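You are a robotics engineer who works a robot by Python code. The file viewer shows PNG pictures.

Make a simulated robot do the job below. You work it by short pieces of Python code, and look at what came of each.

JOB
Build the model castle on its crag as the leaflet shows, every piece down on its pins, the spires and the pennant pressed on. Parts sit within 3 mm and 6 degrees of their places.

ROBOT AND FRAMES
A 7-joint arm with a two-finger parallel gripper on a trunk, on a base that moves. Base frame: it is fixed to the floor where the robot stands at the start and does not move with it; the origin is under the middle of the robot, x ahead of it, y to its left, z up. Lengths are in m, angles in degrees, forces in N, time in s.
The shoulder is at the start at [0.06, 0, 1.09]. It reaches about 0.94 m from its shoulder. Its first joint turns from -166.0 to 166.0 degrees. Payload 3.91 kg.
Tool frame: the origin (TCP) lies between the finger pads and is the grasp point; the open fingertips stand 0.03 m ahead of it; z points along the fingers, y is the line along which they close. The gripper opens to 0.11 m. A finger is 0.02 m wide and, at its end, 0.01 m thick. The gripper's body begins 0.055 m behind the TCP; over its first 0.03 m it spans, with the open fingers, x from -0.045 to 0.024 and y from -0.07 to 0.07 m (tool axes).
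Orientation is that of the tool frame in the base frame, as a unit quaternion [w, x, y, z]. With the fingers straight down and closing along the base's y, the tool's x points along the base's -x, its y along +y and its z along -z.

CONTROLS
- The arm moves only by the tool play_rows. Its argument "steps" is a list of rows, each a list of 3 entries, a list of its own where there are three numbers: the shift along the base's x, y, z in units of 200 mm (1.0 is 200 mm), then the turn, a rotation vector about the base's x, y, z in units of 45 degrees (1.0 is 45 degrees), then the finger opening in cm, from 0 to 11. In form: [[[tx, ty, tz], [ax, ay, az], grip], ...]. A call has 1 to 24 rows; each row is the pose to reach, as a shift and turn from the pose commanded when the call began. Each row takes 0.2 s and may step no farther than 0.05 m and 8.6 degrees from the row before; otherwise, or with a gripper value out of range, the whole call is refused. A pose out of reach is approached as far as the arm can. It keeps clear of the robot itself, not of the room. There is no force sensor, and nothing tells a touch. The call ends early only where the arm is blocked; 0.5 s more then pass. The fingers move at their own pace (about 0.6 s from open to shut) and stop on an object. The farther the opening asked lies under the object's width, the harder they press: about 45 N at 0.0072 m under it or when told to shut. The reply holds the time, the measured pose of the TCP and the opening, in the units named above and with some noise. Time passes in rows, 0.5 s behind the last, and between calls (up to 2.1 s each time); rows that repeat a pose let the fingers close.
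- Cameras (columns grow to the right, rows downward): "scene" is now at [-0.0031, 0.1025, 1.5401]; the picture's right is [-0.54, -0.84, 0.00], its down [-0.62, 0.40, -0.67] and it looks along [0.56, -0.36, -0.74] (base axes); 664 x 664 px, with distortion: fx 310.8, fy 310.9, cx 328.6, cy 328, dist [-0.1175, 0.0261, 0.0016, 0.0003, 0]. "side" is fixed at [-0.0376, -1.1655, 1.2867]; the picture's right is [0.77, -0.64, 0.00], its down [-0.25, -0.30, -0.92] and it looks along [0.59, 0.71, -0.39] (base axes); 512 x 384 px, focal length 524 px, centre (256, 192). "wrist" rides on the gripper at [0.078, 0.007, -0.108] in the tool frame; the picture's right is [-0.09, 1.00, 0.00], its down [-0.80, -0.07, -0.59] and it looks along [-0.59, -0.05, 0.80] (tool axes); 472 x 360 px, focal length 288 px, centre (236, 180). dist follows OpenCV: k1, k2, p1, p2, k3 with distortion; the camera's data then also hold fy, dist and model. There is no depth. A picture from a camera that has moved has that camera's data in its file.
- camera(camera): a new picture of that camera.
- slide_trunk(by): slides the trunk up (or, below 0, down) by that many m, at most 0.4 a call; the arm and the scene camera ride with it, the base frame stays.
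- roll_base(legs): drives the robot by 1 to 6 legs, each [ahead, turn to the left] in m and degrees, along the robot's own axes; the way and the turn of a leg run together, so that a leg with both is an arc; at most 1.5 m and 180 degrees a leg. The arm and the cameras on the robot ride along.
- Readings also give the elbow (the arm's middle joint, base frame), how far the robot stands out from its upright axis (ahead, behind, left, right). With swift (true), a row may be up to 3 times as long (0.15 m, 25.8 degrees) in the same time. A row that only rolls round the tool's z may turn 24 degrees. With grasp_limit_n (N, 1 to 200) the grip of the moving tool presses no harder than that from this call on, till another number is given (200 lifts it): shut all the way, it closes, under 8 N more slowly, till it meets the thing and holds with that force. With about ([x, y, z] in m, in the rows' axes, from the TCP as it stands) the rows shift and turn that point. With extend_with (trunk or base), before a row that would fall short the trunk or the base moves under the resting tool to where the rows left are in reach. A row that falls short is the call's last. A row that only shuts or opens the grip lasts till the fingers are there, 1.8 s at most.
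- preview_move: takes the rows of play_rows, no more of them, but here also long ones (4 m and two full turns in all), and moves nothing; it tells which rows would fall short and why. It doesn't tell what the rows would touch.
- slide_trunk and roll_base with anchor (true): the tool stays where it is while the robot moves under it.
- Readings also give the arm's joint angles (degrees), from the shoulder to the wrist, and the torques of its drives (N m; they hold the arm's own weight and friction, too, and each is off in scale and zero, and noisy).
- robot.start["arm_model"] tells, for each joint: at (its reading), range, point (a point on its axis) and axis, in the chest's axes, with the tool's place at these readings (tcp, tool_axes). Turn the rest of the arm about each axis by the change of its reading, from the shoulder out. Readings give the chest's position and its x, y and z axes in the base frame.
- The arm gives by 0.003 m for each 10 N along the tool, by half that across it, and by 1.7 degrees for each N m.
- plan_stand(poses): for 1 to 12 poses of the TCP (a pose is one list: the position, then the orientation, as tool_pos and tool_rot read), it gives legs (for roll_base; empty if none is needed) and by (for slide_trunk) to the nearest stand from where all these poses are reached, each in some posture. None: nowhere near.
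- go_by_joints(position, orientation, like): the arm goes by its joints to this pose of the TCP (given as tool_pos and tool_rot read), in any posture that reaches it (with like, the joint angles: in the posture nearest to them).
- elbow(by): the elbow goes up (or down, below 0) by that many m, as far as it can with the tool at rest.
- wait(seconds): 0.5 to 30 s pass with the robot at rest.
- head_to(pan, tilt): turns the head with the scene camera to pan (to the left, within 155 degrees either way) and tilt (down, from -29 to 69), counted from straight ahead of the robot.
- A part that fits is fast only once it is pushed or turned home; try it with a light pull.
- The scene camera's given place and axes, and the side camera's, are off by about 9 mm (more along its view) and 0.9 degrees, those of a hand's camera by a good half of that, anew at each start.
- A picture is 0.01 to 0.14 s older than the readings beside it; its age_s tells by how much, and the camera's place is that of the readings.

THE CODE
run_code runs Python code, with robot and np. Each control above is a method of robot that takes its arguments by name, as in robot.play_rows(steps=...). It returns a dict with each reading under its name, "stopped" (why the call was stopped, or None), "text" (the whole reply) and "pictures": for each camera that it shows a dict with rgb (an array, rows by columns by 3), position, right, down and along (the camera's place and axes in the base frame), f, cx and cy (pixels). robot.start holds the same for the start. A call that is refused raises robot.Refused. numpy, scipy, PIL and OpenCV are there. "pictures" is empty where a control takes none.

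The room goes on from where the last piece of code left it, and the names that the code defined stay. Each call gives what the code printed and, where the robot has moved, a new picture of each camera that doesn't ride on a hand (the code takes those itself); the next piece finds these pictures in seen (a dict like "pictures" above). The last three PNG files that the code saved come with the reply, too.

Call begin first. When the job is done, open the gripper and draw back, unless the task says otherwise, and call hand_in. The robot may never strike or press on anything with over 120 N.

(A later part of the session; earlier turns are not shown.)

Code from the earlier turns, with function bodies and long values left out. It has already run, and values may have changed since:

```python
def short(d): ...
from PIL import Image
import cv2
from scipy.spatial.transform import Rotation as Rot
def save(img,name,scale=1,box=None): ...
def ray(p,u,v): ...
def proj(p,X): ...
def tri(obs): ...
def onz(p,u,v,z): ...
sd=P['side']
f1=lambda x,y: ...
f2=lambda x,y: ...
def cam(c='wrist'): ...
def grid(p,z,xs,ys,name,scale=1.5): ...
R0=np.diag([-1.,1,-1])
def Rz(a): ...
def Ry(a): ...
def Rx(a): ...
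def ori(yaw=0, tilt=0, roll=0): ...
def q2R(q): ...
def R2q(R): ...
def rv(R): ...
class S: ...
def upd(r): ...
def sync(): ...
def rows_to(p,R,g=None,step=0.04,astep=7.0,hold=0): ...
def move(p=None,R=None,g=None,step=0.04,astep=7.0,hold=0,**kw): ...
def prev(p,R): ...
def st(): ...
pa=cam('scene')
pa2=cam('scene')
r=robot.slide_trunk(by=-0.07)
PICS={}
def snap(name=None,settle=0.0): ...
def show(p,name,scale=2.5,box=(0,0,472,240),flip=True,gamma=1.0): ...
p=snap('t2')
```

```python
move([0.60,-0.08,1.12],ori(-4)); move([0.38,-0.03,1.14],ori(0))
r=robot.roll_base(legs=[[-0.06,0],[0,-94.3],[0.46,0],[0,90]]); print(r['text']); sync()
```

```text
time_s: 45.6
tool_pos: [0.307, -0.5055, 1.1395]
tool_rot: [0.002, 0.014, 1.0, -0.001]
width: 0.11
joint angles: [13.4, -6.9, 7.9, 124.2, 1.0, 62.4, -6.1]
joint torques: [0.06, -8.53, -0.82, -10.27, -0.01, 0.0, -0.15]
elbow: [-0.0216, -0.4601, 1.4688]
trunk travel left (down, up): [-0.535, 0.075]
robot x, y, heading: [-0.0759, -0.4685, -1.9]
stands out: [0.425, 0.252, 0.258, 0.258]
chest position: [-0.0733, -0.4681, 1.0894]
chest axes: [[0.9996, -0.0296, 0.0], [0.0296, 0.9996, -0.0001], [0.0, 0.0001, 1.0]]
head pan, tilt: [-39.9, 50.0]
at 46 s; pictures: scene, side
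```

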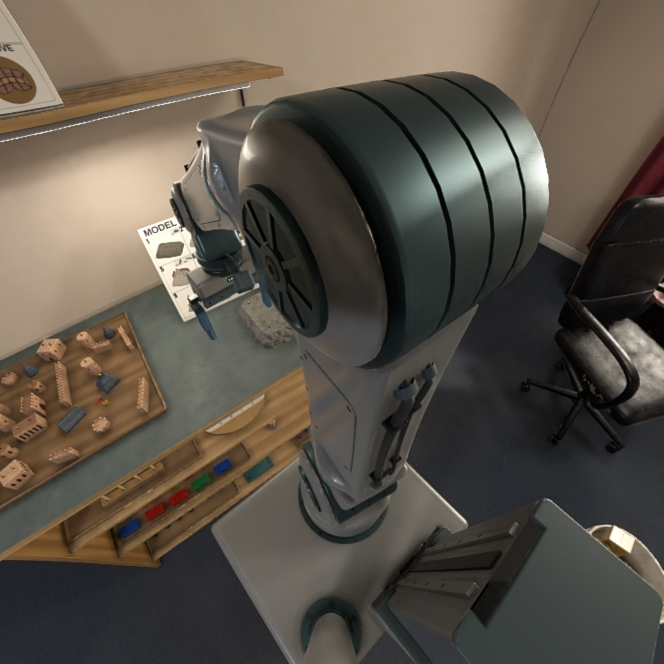

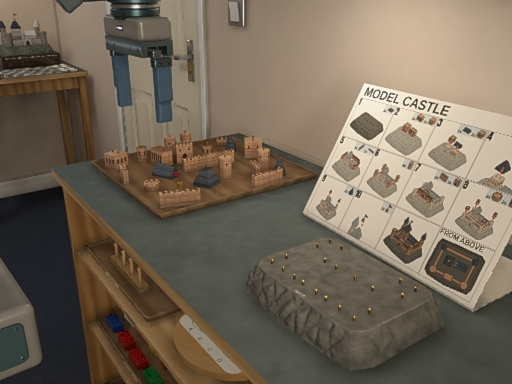

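```python
r=robot.roll_base(legs=[[0,-2.4],[0.11,0]]); print(r['text']); sync()
robot.head_to(pan=-10,tilt=45)
CAMOFF=np.array([0.078,0.007,-0.108])
def look(target,dist,yaw,pitch,va=20):
    # camera 'dist' from target, looking 'pitch' degrees off straight down toward heading yaw; target seen va deg off the tool's z
    R=ori(yaw,pitch-va)
    d=Rz(yaw)@np.array([np.sin(np.radians(pitch)),0,-np.cos(np.radians(pitch))])
    c=np.array(target)-dist*d
    return c-R@CAMOFF,R
LBL=np.array([0.694,-0.448,0.819]); LTL=np.array([0.845,-0.460,1.0785]); LU=np.array([-np.sin(np.radians(5)),-np.cos(np.radians(5)),0])
LC=(LBL+LTL)/2+LU*0.205
p,R=look(LC,0.38,-5,60); print(p,prev(p,R))
move(p,R); st()
q=snap('L0',0.5); show(q,'a.png',3)
```

```text
time_s: 48.0
tool_pos: [0.4158, -0.5281, 1.1395]
tool_rot: [0.001, 0.035, 0.999, -0.001]
width: 0.11
joint angles: [13.4, -6.9, 7.9, 124.2, 1.0, 62.4, -6.1]
joint torques: [-0.03, -8.72, -0.75, -10.28, -0.07, 0.07, -0.16]
elbow: [0.0913, -0.4741, 1.4712]
trunk travel left (down, up): [-0.535, 0.075]
robot x, y, heading: [0.0353, -0.4733, -3.9]
stands out: [0.426, 0.25, 0.258, 0.258]
chest position: [0.0369, -0.4742, 1.0895]
chest axes: [[0.9974, -0.0718, -0.0006], [0.0718, 0.9974, -0.0001], [0.0006, 0.0, 1.0]]
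head pan, tilt: [-39.9, 50.0]
[ 0.5518666  -0.64776935  1.10615463] every row is in reach
p [ 0.5509 -0.6485  1.105 ] err mm [-1.  -0.7 -1.2] rot err [-0.27 -0.16  0.02] w 0.11 j [ 22.6   4.9   0.9 126.4  52.1  16.6 -67.4] elbow [0.1573, -0.5116, 1.4681] base [0.0353, -0.4733, -3.9] chest z 1.091
at 52 s; pictures: scene, side, a.png
```

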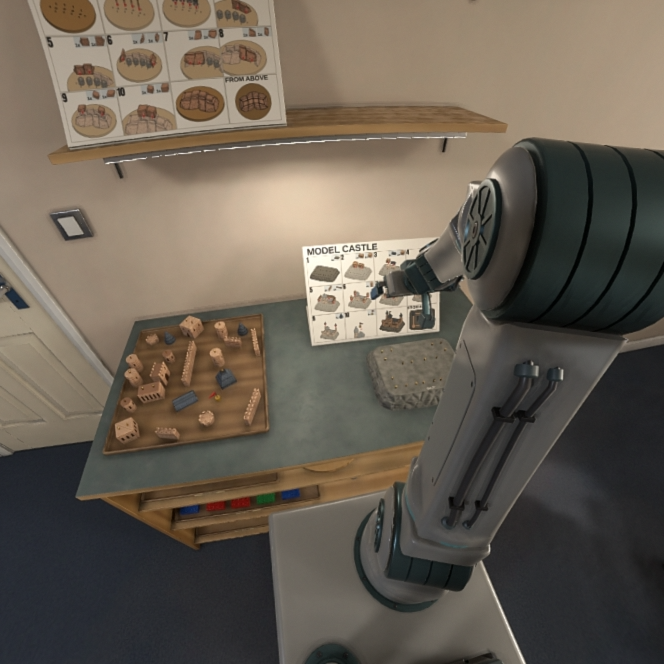

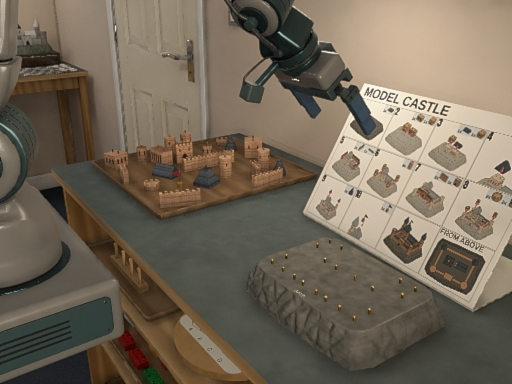

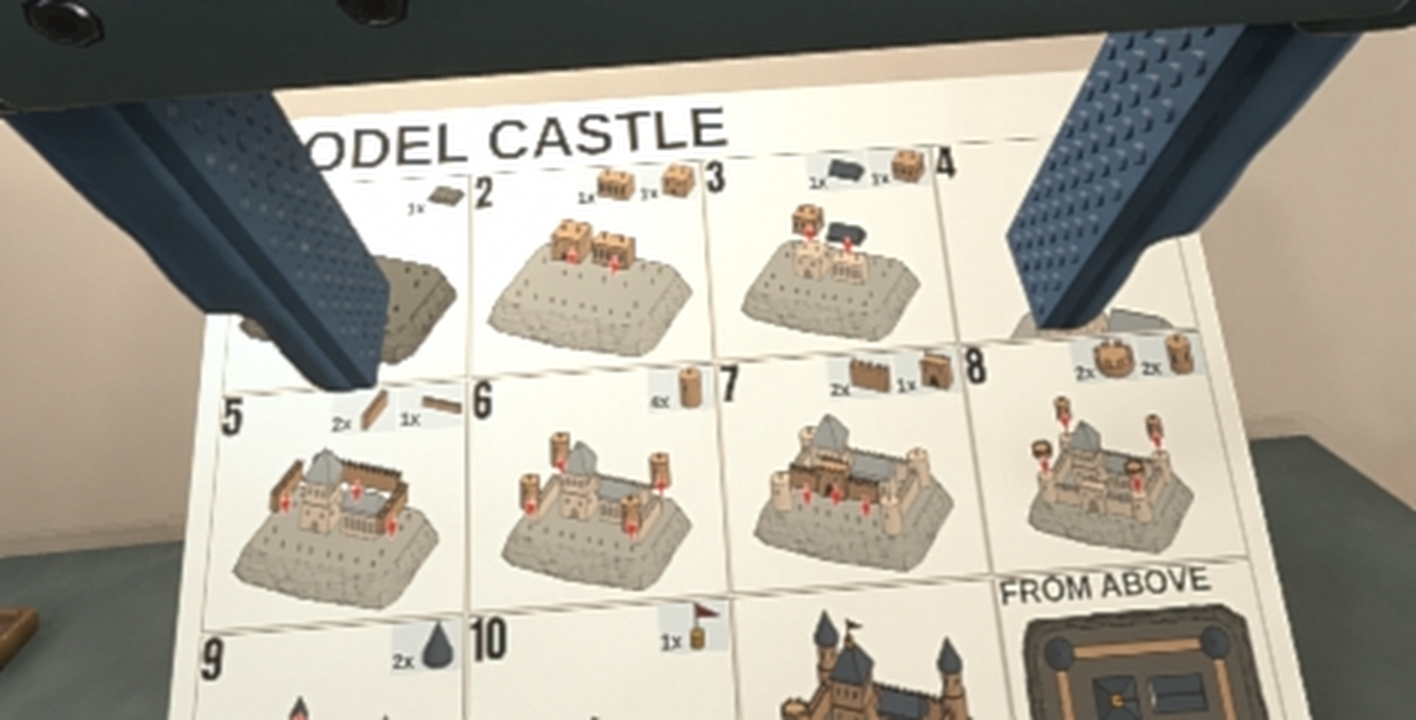

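```python
LV=(LTL-LBL); LV=LV-LU*(LV@LU); LV/=np.linalg.norm(LV); LN=np.cross(LU,LV); print(LN)
def onplane(p,u,v,X0,N):
    o,d=ray(p,u,v); return o+d*((X0-o)@N)/(d@N)
def luv(X): return np.round([(X-LBL)@LU,(X-LBL)@LV],3)
for X,Y in [(470,175),(700,160),(932,147),(468,378),(715,360),(960,343),(1197,330),(467,612),(730,595),(222,397),(203,635),(1245,558)]:
    print(luv(onplane(q,471.5-X/3,239.5-Y/3,LBL,LN)))
p,R=look(LBL+LU*0.21+LV*0.13,0.27,-5,60); move(p,R); q2=snap('L1',0.5); show(q2,'a.png',3)
```

```text
[-0.86035301  0.07527114  0.50411005]
[0.115 0.271]
[0.221 0.271]
[0.331 0.27 ]
[0.115 0.18 ]
[0.221 0.179]
[0.329 0.178]
[0.437 0.176]
[0.114 0.089]
[0.219 0.086]
[0.012 0.18 ]
[0.012 0.089]
[0.434 0.082]
at 54 s; pictures: scene, side, a.png
```

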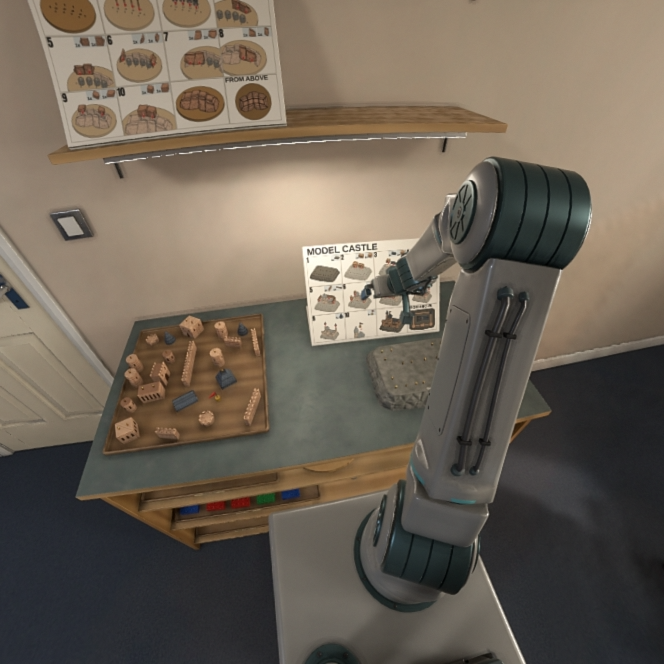

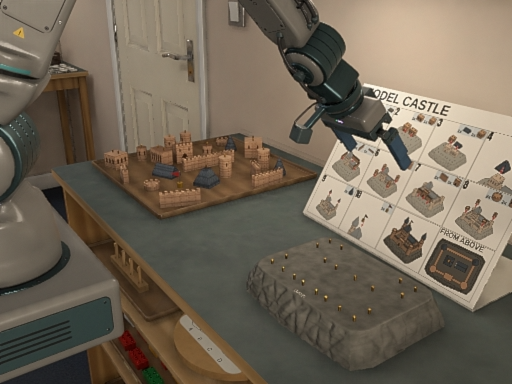

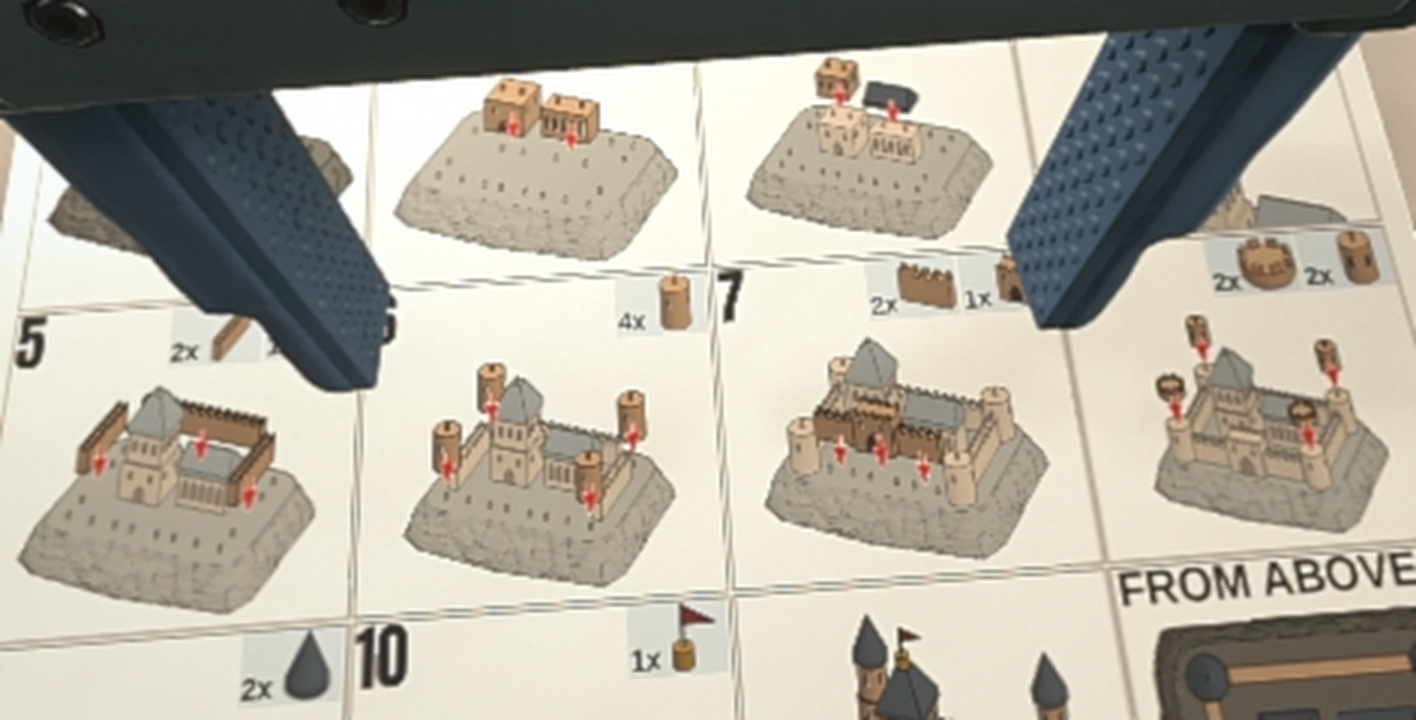

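```python
F=lambda p,X,Y,s=3:(p,471.5-X/s,239.5-Y/s)
pts=[]
for a,b in [((467,612),(352,620)),((730,595),(731,594)),((715,360),(712,267)),((995,577),(1108,564)),((1197,330),(1382,223)),((222,397),(20,313))]:
    X,e=tri([F(q,*a),F(q2,*b)]); print(np.round(X,3),e,luv(X),round((X-LBL)@LN,4)); pts.append(X)
```

```text
[ 0.709 -0.569  0.91 ] [array([ 0. , -0.4]), array([-0. ,  0.6])] [0.12  0.092] 0.0236
[ 0.852 -0.689  0.783] [array([ 0.2, -0.1]), array([-0.2,  0.1])] [0.226 0.059] -0.1722
[ 0.752 -0.674  0.98 ] [array([ 0.1, -0. ]), array([-0., -0.])] [0.22  0.178] 0.014
[ 0.698 -0.773  0.9  ] [array([0.1, 0.3]), array([-0.1, -0.4])] [0.324 0.086] 0.0126
[ 0.721 -0.872  0.983] [array([0. , 0.1]), array([-0.1, -0.1])] [0.42  0.174] 0.028
[ 0.766 -0.475  0.983] [array([-0. ,  0.1]), array([ 0.1, -0.2])] [0.021 0.179] 0.0186
at 54 s; pictures: none, as the robot has not moved
```

```python
LB=LBL+0.019*LN
def rect(p,c,U,V,w,h,res):
    xs=(np.arange(int(w/res))-int(w/res)/2+0.5)*res; ys=-(np.arange(int(h/res))-int(h/res)/2+0.5)*res
    X=c+xs[None,:,None]*U+ys[:,None,None]*V
    uv=proj(p,X.reshape(-1,3)).reshape(len(ys),len(xs),2).astype(np.float32)
    return cv2.remap(p['rgb'],uv[...,0]-0.5,uv[...,1]-0.5,cv2.INTER_LANCZOS4)
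cells={}
order=[(0,0),(0,1),(0,2),(0,3),(1,3),(1,2),(1,1),(1,0),(2,0),(2,1),(2,2),(2,3)]
for (i,j) in order:
    c=LB+LU*(0.07+0.1*j)+LV*(0.22-0.087*i)
    p,R=look(c,0.195,-5,58,va=22); move(p,R)
    z=snap(f'cell{i}{j}',0.5); cells[i,j]=rect(z,c,LU,LV,0.115,0.1,0.00024)
for i in range(3):
    Image.fromarray(np.vstack([np.hstack([cells[i,0],cells[i,1]]),np.hstack([cells[i,2],cells[i,3]])])).save(f'l{i}.png')
p,R=look(c,0.30,-5,58,va=22); move(p,R); st()
```

```text
p [ 0.5399 -0.813   0.983 ] err mm [-0.7  0.  -2.8] rot err [-0.08 -0.14  0.04] w 0.11 j [ 68.4  33.1  34.4 114.3  29.4  10.9 -69.8] elbow [0.1851, -0.6958, 1.3918] base [0.0354, -0.4733, -3.9] chest z 1.0909
at 73 s; pictures: scene, side, l0.png, l1.png, l2.png
```

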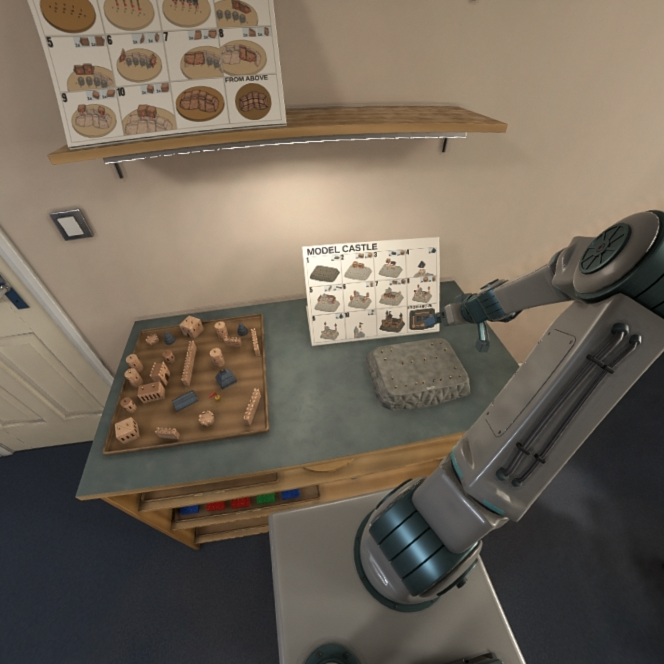

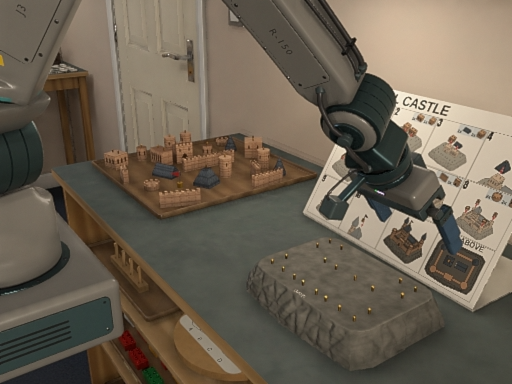

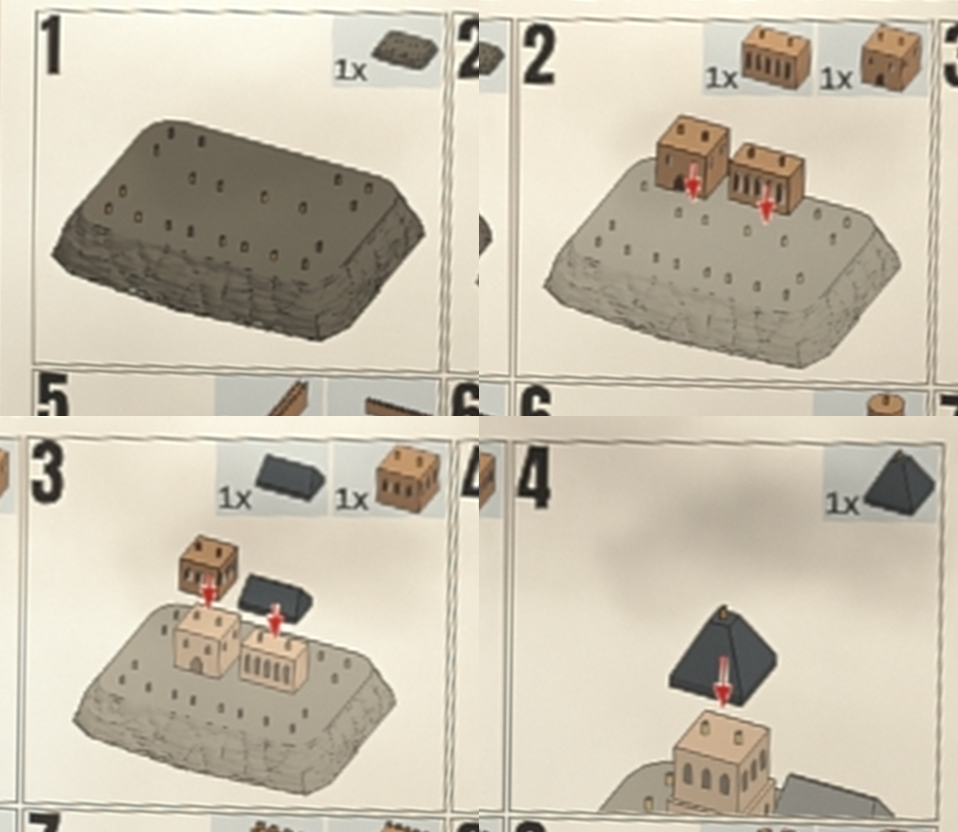

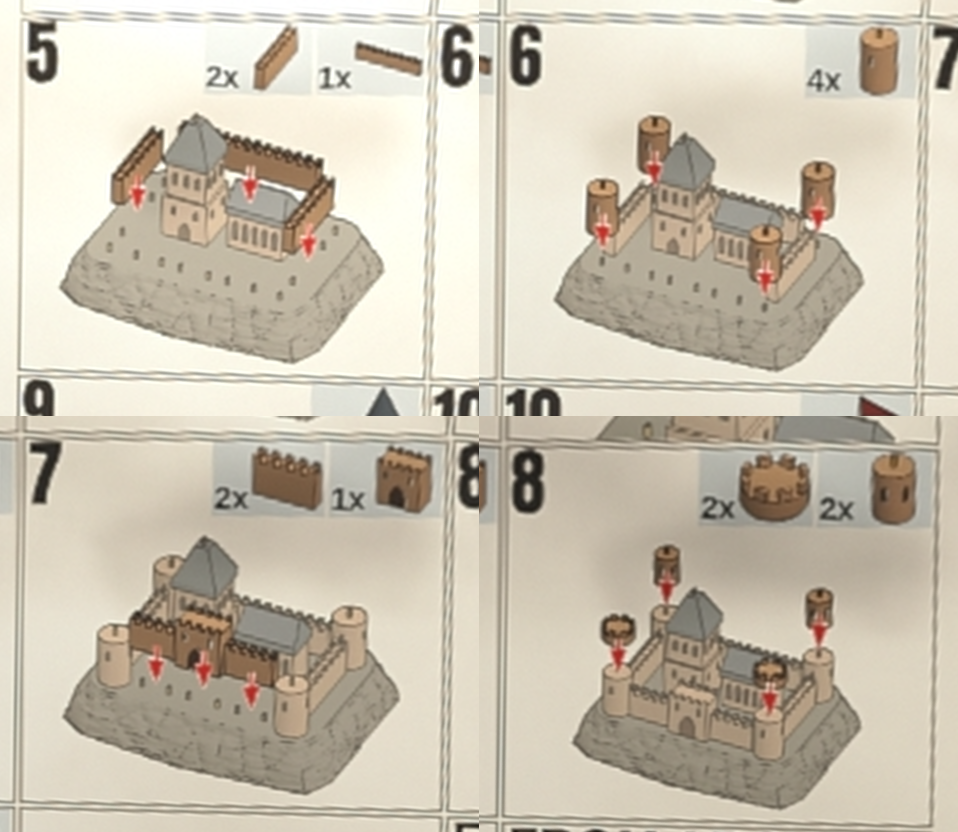

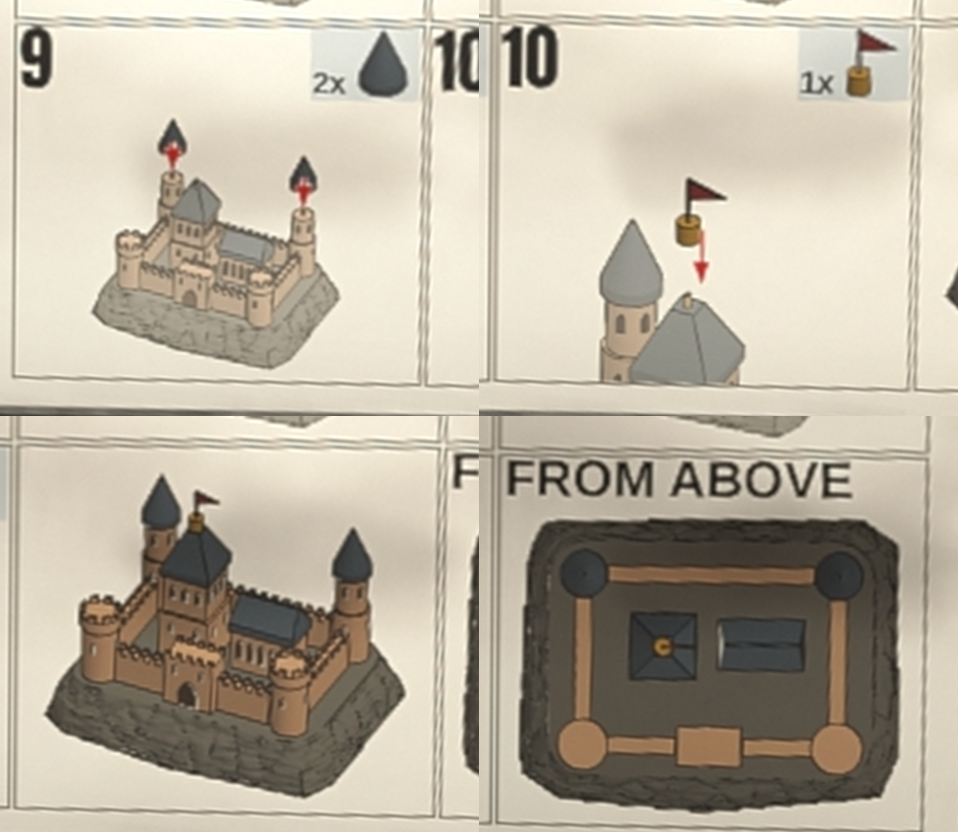

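```python
move([0.50,-0.72,1.05],ori(-5,0))
CC=np.array([0.495,-0.72,0.865])
p,R=look(CC,0.25,-5,15); print(p); move(p,R); z=snap('c0',0.5); show(z,'a.png'); st()
p,R=look(CC,0.25,-95,15); print(p,prev(p,R)); move(p,R); z=snap('c1',0.5); show(z,'b.png'); st()
```

```text
[ 0.49796187 -0.72728587  0.99209428]
p [ 0.5007 -0.7261  0.9887] err mm [ 2.7  1.2 -3.4] rot err [-0.11 -0.29  0.18] w 0.11 j [ 26.2  27.6  -0.3 106.2  -2.6  50.6 -24. ] elbow [0.2777, -0.5835, 1.4075] base [0.0354, -0.4733, -3.9] chest z 1.0909
[ 0.48771413 -0.72296187  0.99209428] every row is in reach
p [ 0.488  -0.7233  0.9896] err mm [ 0.3 -0.3 -2.5] rot err [-0.12  0.23 -0.1 ] w 0.11 j [ 15.2  26.4 -18.  109.9  16.2  48.6  48.2] elbow [0.2807, -0.5584, 1.4143] base [0.0354, -0.4733, -3.9] chest z 1.0909
at 80 s; pictures: scene, side, a.png, b.png
```

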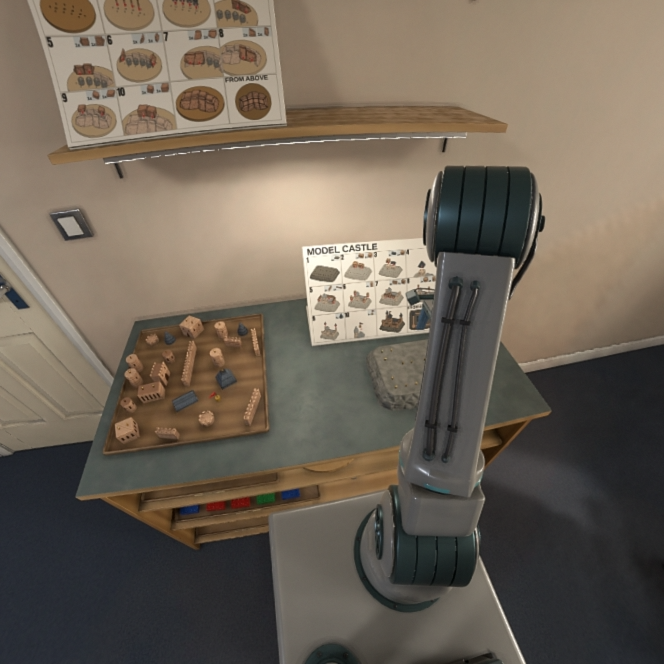

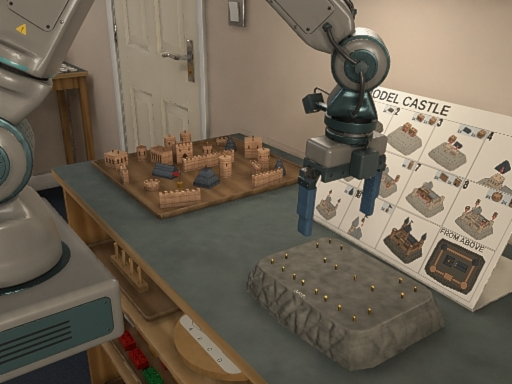

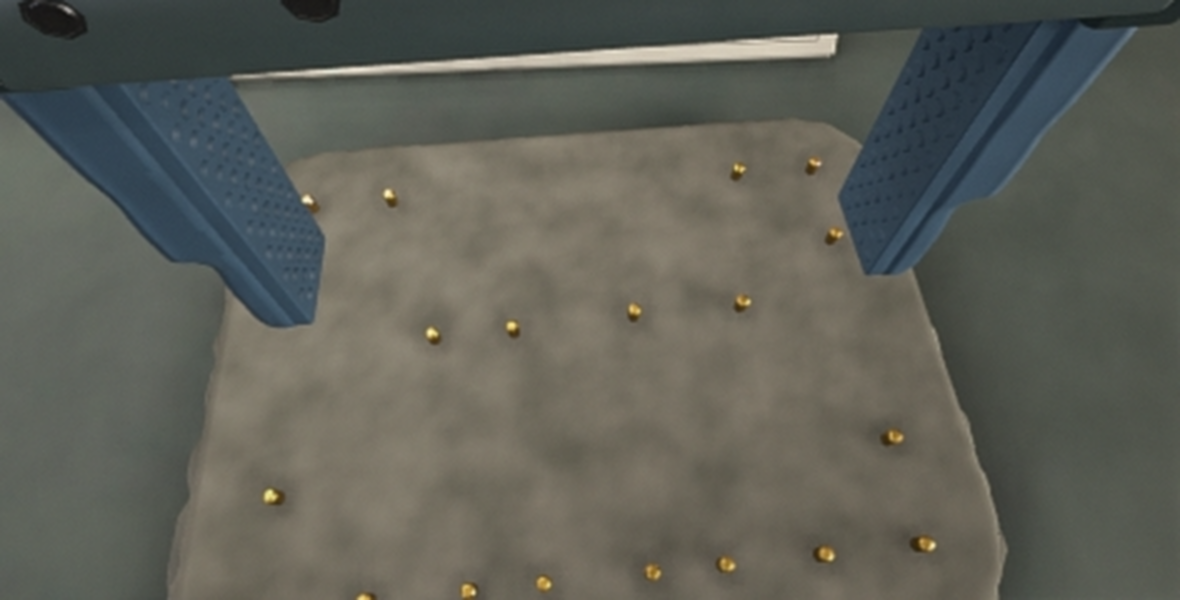

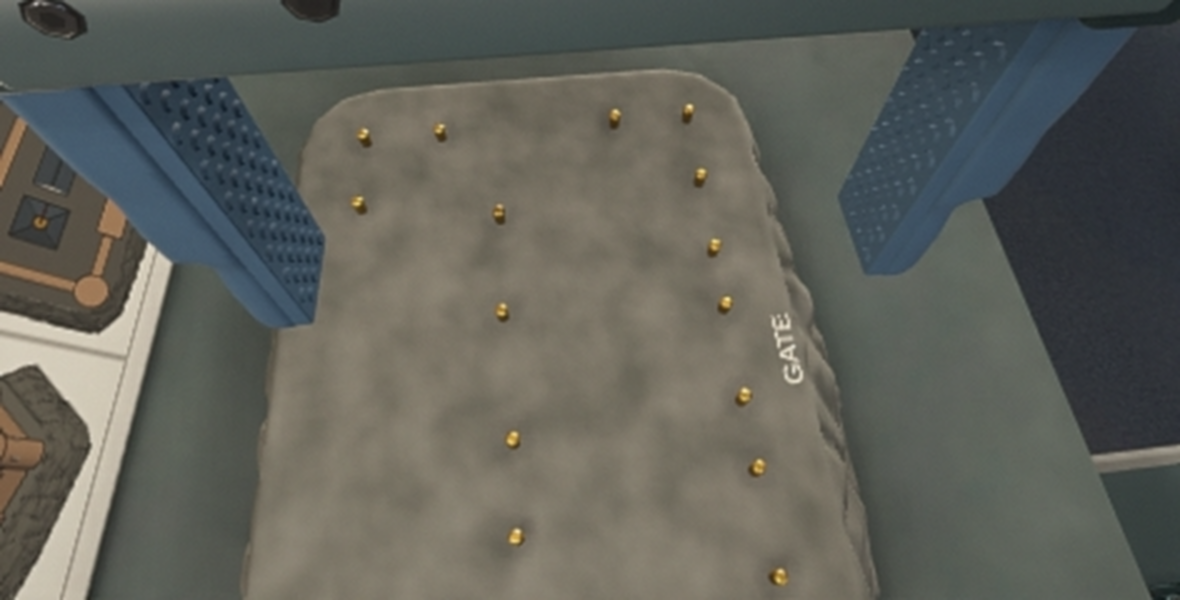

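```python
def hull_pts(p,R,w=None):
    w=S.w if w is None else w
    P=[[sx*0.01,sy*(w/2+0.012),0.03] for sx in(-1,1) for sy in (-1,1)]
    P+=[[x,y,z] for x in(-0.045,0.03) for y in(-0.075,0.075) for z in(-0.055,-0.12)]
    P+=[[x,y,z] for x in(0.06,0.11) for y in(-0.025,0.04) for z in(-0.09,-0.14)]
    return np.array(P)@R.T+p
def leafclear(p,R):
    H=hull_pts(p,R); return ((H-LB)@LN).min(), H[:,2].min()
CC=np.array([0.485,-0.722,0.862])
views=[]
for yaw in [-95,-140,-170,-140,-95,-50,-5,40,85,115,85,40,-5]:
    k=len(views)
    opts=[(0.27,20,0),(0.19,22,1),(0.24,38,0)] if k<18 else [(0.21,8,1),(0.17,20,1)]
    for dist,pitch,off in opts:
        rng=np.random.default_rng(len(views))
        t=CC+np.array([rng.uniform(-.03,.03),rng.uniform(-.05,.05),0])*off
        p,R=look(t,dist,yaw,pitch)
        lc,zm=leafclear(p,R)
        if lc>0.03 and zm>0.885: views.append((p,R,yaw))
print(len(views))
CAL=[]
for i,(p,R,yaw) in enumerate(views):
    t=prev(p,R)
    if 'every row' not in t: print(i,yaw,t[:150]); continue
    if abs(np.linalg.norm(rv(R@S.cR.T)))>30 and S.cp[2]<0.97: move(S.cp+[0,0,0.03])
    move(p,R); z=snap(f'cal{i}',0.6); CAL.append(z); print(i,yaw,np.round((S.p-S.cp)*1e3,1),np.round(rv(S.R@S.cR.T),2),S.j)
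move([0.49,-0.72,1.0],ori(-5))
```

```text
25
0 -95 [-0.7 -0.6 -1.1] [ 0.4  -0.1  -0.03] [  9.7  21.9 -20.5 114.   11.   45.9  54.4]
1 -95 [-2.2 -1.1  0.7] [ 0.05 -0.09 -0.03] [  8.3  28.3 -18.6 119.9  13.   32.7  55.2]
2 -95 [ 1.1 -1.6 -2.2] [-0.08  0.03 -0.01] [-14.6  26.5 -35.7 121.9  -4.6  30.8  77.2]
3 -140 [ 0.9  0.6 -0.8] [0.11 0.04 0.24] [ -2.8  26.  -35.5 111.7  19.9  48.5  92.3]
4 -140 [-1.9 -1.3 -3.8] [-0.05 -0.19  0.24] [  1.7  35.7 -31.4 111.7  25.   40.   87.8]
5 -140 [ 0.9 -3.1 -3.6] [-0.12  0.22  0.17] [-15.7  38.8 -43.  105.9  11.1  51.9 106.2]
6 -170 [ 0.4  0.1 -1.8] [-0.13  0.22 -0.02] [ -9.5  30.1 -45.2 110.   26.9  51.  116.6]
7 -170 [-1.2  0.2 -3.8] [ 0.05  0.08 -0.02] [-10.   34.7 -40.3 118.3  32.4  40.4 114.6]
8 -170 [ 0.7 -0.1 -2.1] [-0.04  0.01 -0.  ] [-12.2  44.9 -46.5  97.   20.7  64.9 126. ]
9 -140 [ 0.2  1.3 -2.8] [-0.36 -0.01  0.13] [ -5.3  26.7 -38.3 112.2  21.5  48.2  91.3]
10 -140 [ 1.9  1.  -3.8] [ 0.08  0.1  -0.12] [  3.4  38.4 -33.6 107.8  27.3  42.8  84.2]
11 -140 [ 2.1  1.  -2.7] [-0.31 -0.13 -0.29] [-18.   39.6 -45.7 106.   13.2  52.4 105.2]
12 -95 [-0.6 -1.3 -0.6] [-0.25 -0.07 -0.11] [  2.6  23.1 -29.2 114.1  15.2  46.3  50.5]
13 -95 [ 0.1 -1.  -5. ] [0.22 0.07 0.05] [  3.1  32.7 -25.3 114.8  19.9  36.   50. ]
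14 -95 [ 2.5  1.8 -2.2] [-0.01 -0.21  0.03] [-20.4  28.7 -42.9 121.7   3.8  30.9  69.9]
15 -50 [ 1.3  0.4 -1.5] [ 0.21 -0.1  -0.16] [ 11.5  21.7 -20.2 114.6  10.6  45.4   8.2]
16 -50 [ 2.7 -2.9 -1.3] [-0.02 -0.14 -0.21] [ 15.7  32.4 -17.2 112.1  15.   35.6   3.7]
17 -50 [ 0.5 -1.2 -2.5] [ 0.16  0.02 -0.05] [ -0.5  18.1 -27.3 132.1   7.   15.1  15.1]
18 -5 [ 0.  -1.6 -3.1] [ 0.04 -0.17 -0.07] [ 16.   34.4  -9.6 104.3   0.8  52.5 -24.2]
19 40 [ 2.8 -0.2 -0.5] [0.11 0.02 0.21] [ 14.5  30.2  -2.  111.6 -13.2  44.9 -50.7]
20 85 [ 1.3  2.2 -0.9] [ 0.14  0.11 -0.15] [ 24.8  25.8   5.  120.  -25.3  32.9 -88.4]
21 115 [ 0.1 -1.4 -1.1] [-0.01  0.17  0.03] [  31.    25.4   13.5  121.5  -30.4   28.1 -112.1]
22 85 [ 1.  -0.  -1.4] [0.15 0.15 0.26] [ 28.7  27.6   6.3 116.6 -25.2  34.1 -91.9]
23 40 [ 0.1 -0.4 -2.1] [ 0.2   0.04 -0.05] [ 17.8  32.9  -0.9 106.5 -13.8  47.  -52.8]
24 -5 [ 1.8 -0.7 -1.4] [ 0.04 -0.06 -0.07] [ 20.1  35.9  -8.5 101.3  -0.4  53.9 -26.4]
at 132 s; pictures: scene, side
```

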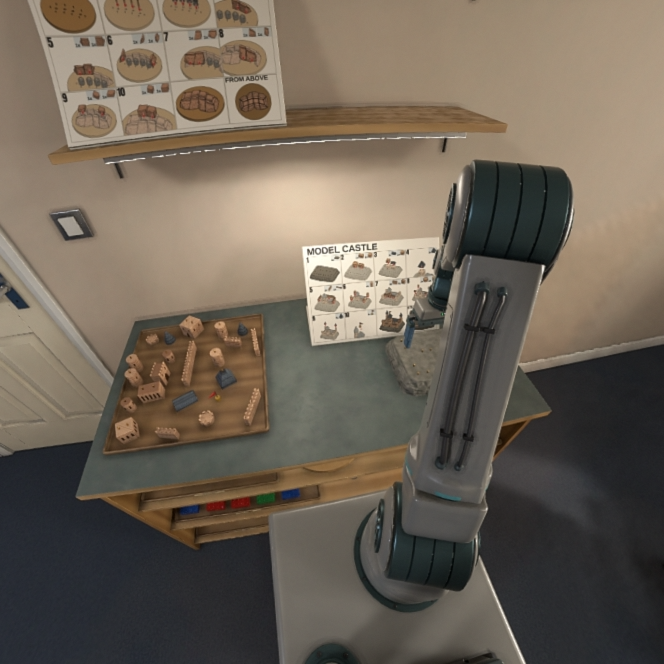

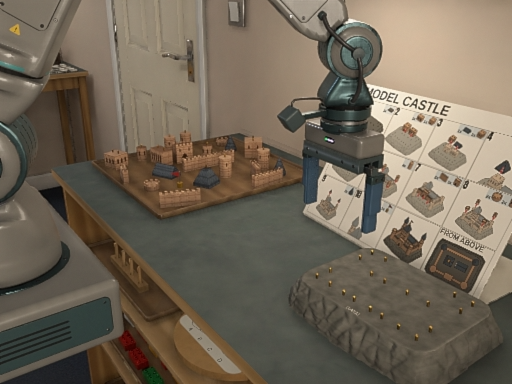

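```python
ims=[]
for i,z in enumerate(CAL):
    a=show(z,None,0.6); cv2.putText(a,str(i),(5,15),0,0.5,(0,255,255),1); ims.append(a)
Image.fromarray(np.vstack([np.hstack(ims[k*5:k*5+5]) for k in range(5)])).save('a.png')
for i,z in enumerate(CAL): print(i,z['tp'],np.round(leafclear(z['tp'],z['tR']),3))
c0,c1=PICS['c0'],PICS['c1']
for a,b in [((433,335),(516,537)),((512,328),(513,440)),((634,312),(502,312)),((743,302),(499,213)),((925,545),(688,112))]:
    print(tri([F(c0,*a,2.5),F(c1,*b,2.5)]))
```

```text
0 [ 0.4786 -0.7077  1.0066] [0.168 0.976]
1 [ 0.4756 -0.6879  0.9337] [0.136 0.903]
2 [ 0.4826 -0.6829  0.9703] [0.148 0.939]
3 [ 0.4924 -0.7068  1.0069] [0.167 0.977]
4 [ 0.4971 -0.7236  0.9292] [0.123 0.899]
5 [ 0.5122 -0.6939  0.9689] [0.115 0.937]
6 [ 0.4983 -0.7125  1.0059] [0.168 0.976]
7 [ 0.4797 -0.677   0.9292] [0.144 0.899]
8 [ 0.5241 -0.7082  0.9704] [0.09  0.939]
9 [ 0.4917 -0.7061  1.0049] [0.167 0.975]
10 [ 0.5017 -0.7516  0.9292] [0.118 0.899]
11 [ 0.5134 -0.6898  0.9698] [0.115 0.938]
12 [ 0.4787 -0.7084  1.0071] [0.168 0.977]
13 [ 0.4991 -0.6974  0.928 ] [0.112 0.898]
14 [ 0.484  -0.6795  0.9703] [0.147 0.938]
15 [ 0.4717 -0.7151  1.0062] [0.184 0.976]
16 [ 0.4931 -0.7444  0.9317] [0.126 0.901]
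17 [ 0.4543 -0.6969  0.97  ] [0.179 0.938]
18 [ 0.5029 -0.711   0.945 ] [0.164 0.914]
19 [ 0.5064 -0.6692  0.9476] [0.131 0.916]
20 [ 0.4822 -0.6998  0.9472] [0.135 0.916]
21 [ 0.4979 -0.6875  0.947 ] [0.125 0.915]
22 [ 0.4871 -0.7282  0.9467] [0.129 0.915]
23 [ 0.5201 -0.6978  0.946 ] [0.117 0.914]
24 [ 0.5005 -0.7413  0.9467] [0.164 0.915]
(array([ 0.51825715, -0.67290248,  0.8481772 ]), [array([-0.3,  0.2]), array([-0.3, -0.3])])
(array([ 0.51557329, -0.70118947,  0.84959856]), [array([-0.3,  0.3]), array([-0.3, -0.4])])
(array([ 0.5142019 , -0.74566593,  0.84887087]), [array([-0.3,  0.3]), array([-0.3, -0.3])])
(array([ 0.51085563, -0.78572568,  0.84937519]), [array([-0.2,  0.2]), array([-0.2, -0.2])])
(array([ 0.42569825, -0.81910653,  0.85028466]), [array([-0.4,  0.6]), array([-0.4, -0.3])])
at 132 s; pictures: a.png
```

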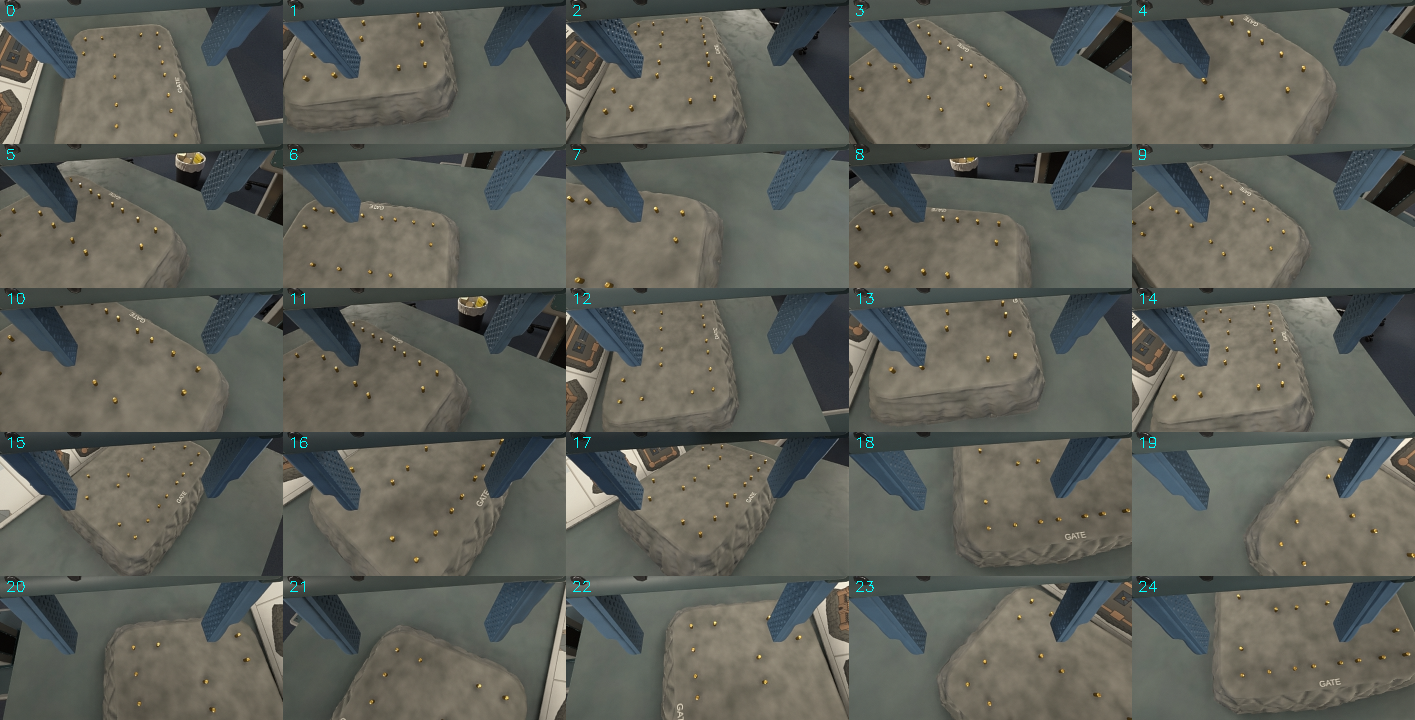

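```python
from scipy import ndimage as ndi
def goldmap(rgb):
    a=rgb.astype(float); r,g,b=a[...,0],a[...,1],a[...,2]
    return ((r+g)/2-b)/((r+g)/2+b+20)
def blobs(p,th=0.22):
    m=goldmap(p['rgb']); m[215:]=0
    lab,n=ndi.label(m>th); out=[]
    for i,sl in enumerate(ndi.find_objects(lab)):
        mk=lab==i+1; A=mk.sum()
        if A<8 or A>200: continue
        mk2=ndi.binary_dilation(mk,iterations=2); wgt=np.clip((m-0.13)/(0.3-0.13),0,1)*mk2
        v,u=ndi.center_of_mass(wgt); out.append((u,v,A))
    return np.array(out).reshape(-1,3)
for nm,z in [('c0',c0),('c1',c1)]+[(i,z) for i,z in enumerate(CAL[:4])]+[(24,CAL[24])]:
    B=blobs(z); W=np.array([onz(z,u,v,0.849)[:2] for u,v,A in B]); W=W[(W[:,0]<0.62)&(W[:,0]>0.36)]
    print(nm,len(W),np.round(W[np.argsort(W[:,0])],3).tolist())
sd2=seen['side']
save(np.vstack([sd['rgb'][60:,200:],sd2['rgb'][60:,200:]]),'a.png',2)
```

```text
c0 17 [[0.426, -0.819], [0.428, -0.787], [0.431, -0.757], [0.433, -0.734], [0.436, -0.701], [0.438, -0.678], [0.441, -0.648], [0.457, -0.822], [0.474, -0.62], [0.51, -0.785], [0.514, -0.745], [0.515, -0.701], [0.517, -0.673], [0.531, -0.828], [0.562, -0.83], [0.565, -0.799], [0.575, -0.66]]
c1 15 [[0.426, -0.819], [0.429, -0.788], [0.431, -0.757], [0.433, -0.735], [0.436, -0.701], [0.438, -0.679], [0.441, -0.648], [0.457, -0.822], [0.511, -0.785], [0.514, -0.746], [0.516, -0.702], [0.518, -0.673], [0.531, -0.828], [0.563, -0.831], [0.565, -0.799]]
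0 15 [[0.426, -0.82], [0.429, -0.788], [0.432, -0.758], [0.434, -0.736], [0.436, -0.703], [0.438, -0.68], [0.441, -0.649], [0.458, -0.823], [0.511, -0.786], [0.514, -0.747], [0.516, -0.703], [0.518, -0.674], [0.531, -0.829], [0.563, -0.832], [0.565, -0.8]]
1 10 [[0.465, -0.793], [0.466, -0.773], [0.468, -0.741], [0.47, -0.708], [0.502, -0.71], [0.547, -0.793], [0.549, -0.764], [0.578, -0.714], [0.609, -0.747], [0.61, -0.715]]
2 20 [[0.456, -0.917], [0.458, -0.884], [0.46, -0.852], [0.461, -0.829], [0.463, -0.796], [0.464, -0.772], [0.466, -0.741], [0.468, -0.709], [0.488, -0.918], [0.5, -0.711], [0.542, -0.879], [0.544, -0.837], [0.544, -0.792], [0.545, -0.764], [0.563, -0.92], [0.574, -0.714], [0.595, -0.923], [0.597, -0.89], [0.604, -0.748], [0.606, -0.716]]
3 16 [[0.458, -0.904], [0.46, -0.873], [0.461, -0.842], [0.463, -0.82], [0.464, -0.787], [0.466, -0.764], [0.467, -0.734], [0.468, -0.703], [0.5, -0.704], [0.542, -0.868], [0.544, -0.828], [0.544, -0.784], [0.545, -0.756], [0.563, -0.909], [0.594, -0.911], [0.596, -0.879]]
24 14 [[0.458, -0.906], [0.46, -0.874], [0.461, -0.842], [0.462, -0.819], [0.464, -0.786], [0.465, -0.762], [0.467, -0.731], [0.468, -0.699], [0.49, -0.908], [0.5, -0.7], [0.546, -0.783], [0.546, -0.828], [0.547, -0.754], [0.575, -0.704]]
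at 132 s; pictures: a.png
```

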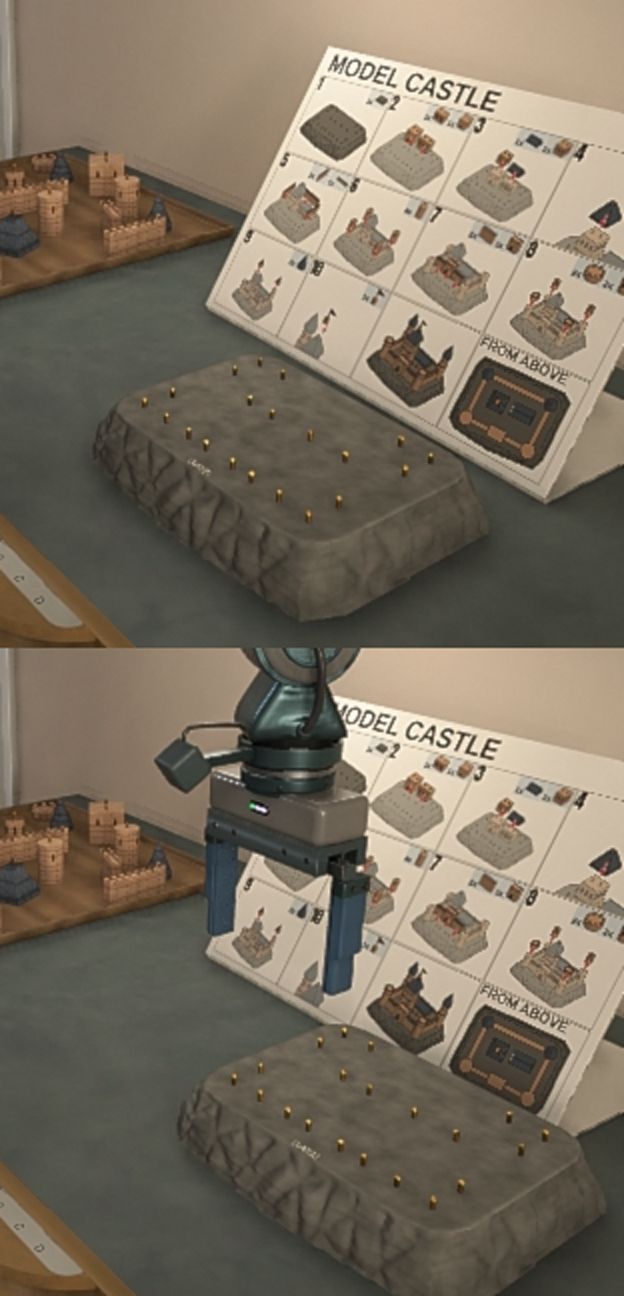

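```python
from scipy.optimize import least_squares
def camR(p):
    M=np.stack([p['right'],p['down'],p['along']],1).astype(float); U,_,Vt=np.linalg.svd(M); return U@Vt
# nominal mount from data
Ms=[];ts=[]
for z in CAL:
    Ms.append(z['tR'].T@camR(z)); ts.append(z['tR'].T@(z['position']-z['tp']))
MR=Rot.from_matrix(Ms).mean().as_matrix(); Mt=np.mean(ts,0); print(MR,Mt,np.std(ts,0)*1e3,np.std([rv(M@MR.T) for M in Ms],0))
z=CAL[2]; B=blobs(z); W=np.array([onz(z,u,v,0.856) for u,v,A in B]); W=W[(W[:,0]<0.62)&(W[:,0]>0.36)]; print(len(W))
PW=W.copy()
def assoc(CAL,PW,projf,tol=8):
    obs=[]
    for i,z in enumerate(CAL):
        B=blobs(z); uv=projf(z,PW)
        for k in range(len(PW)):
            d=np.linalg.norm(B[:,:2]-uv[k],axis=1); j=d.argmin()
            if d[j]<tol and 3<B[j,0]<468 and 3<B[j,1]: obs.append((i,k,B[j,0],B[j,1],B[j,2]))
    return np.array(obs)
CALV=CAL[2:]
obs=assoc(CALV,PW,proj,14); print(len(obs))
def pose_of(z,src):
    if src=='meas':
        R=camR(z)@MR.T; return np.array(z['position'])-R@Mt,R
    return z['cp'],z['cR']
def ba(obs,src,x0=None,perview=None,fitf=True):
    I=obs[:,0].astype(int);K=obs[:,1].astype(int); n=len(CALV)
    TP=np.array([pose_of(z,src)[0] for z in CALV]); TR=np.array([pose_of(z,src)[1] for z in CALV])
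    def res(x):
        dt=x[:3]*1e-3; dR=Rot.from_rotvec(x[3:6],degrees=True).as_matrix(); f=288.3+x[6]; Pw=PW+x[7:67].reshape(-1,3)*1e-3
        tp,tR=TP,TR
        if perview:
            e=x[67:].reshape(n,6); tp=TP+e[:,:3]*1e-3; tR=Rot.from_rotvec(e[:,3:],degrees=True).as_matrix()@TR
        C=tp+tR@(Mt+dt); RC=tR@(MR@dR)
        c=np.einsum('nji,nj->ni',RC[I],Pw[K]-C[I])
        r=np.stack([f*c[:,0]/c[:,2]+235.5-obs[:,2],f*c[:,1]/c[:,2]+179.5-obs[:,3]],1).ravel()/0.3
        pr=[x[:3]/5,x[3:6]/0.6,[x[6]/(3 if fitf else 0.01)]]
        if perview: pr+=[(e[:,:3]/perview[0]).ravel(),(e[:,3:]/perview[1]).ravel()]
        return np.concatenate([r]+pr)
    x=np.zeros(67+(6*n if perview else 0))
    s=least_squares(res,x,loss='soft_l1',f_scale=1.5)
    r=s.fun[:2*len(obs)].reshape(-1,2)*0.3
    print(src,perview,'dt',np.round(s.x[:3],2),'dR',np.round(s.x[3:6],2),'df',round(s.x[6],2),'med',np.median(np.linalg.norm(r,axis=1)).round(2),'rms',np.sqrt((r**2).mean()).round(2))
    return s.x,r
for src in ['meas','cmd']:
    x,r=ba(obs,src)
    x,r=ba(obs,src,perview=(2,0.3)); e=x[67:].reshape(-1,6); print(e.std(0).round(2))
```

```text
[[-8.77680395e-02 -8.00702454e-01 -5.92597968e-01]
 [ 9.96140927e-01 -7.04550490e-02 -5.23386972e-02]
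 [ 1.56204362e-04 -5.94904754e-01  8.03796186e-01]] [ 0.07841601  0.00645338 -0.10876269] [1.41246686 1.98025171 0.84778676] [0.06524243 0.06933124 0.0956609 ]
20
284
meas None dt [-8.39  0.07  3.9 ] dR [ 0.47 -0.49  1.02] df -2.29 med 0.92 rms 0.96
meas (2, 0.3) dt [-6.   -0.23  1.28] dR [ 0.21 -0.15  0.36] df -0.26 med 0.13 rms 0.19
[0.75 0.71 0.56 0.14 0.1  0.07]
cmd None dt [-11.46  -0.24   6.12] dR [ 0.42 -0.18  0.52] df -8.47 med 1.29 rms 1.33
cmd (2, 0.3) dt [-7.45  0.11  2.77] dR [ 0.15 -0.14  0.48] df -0.24 med 0.13 rms 0.19
[0.89 1.16 0.95 0.17 0.13 0.12]
at 132 s; pictures: none, as the robot has not moved
```

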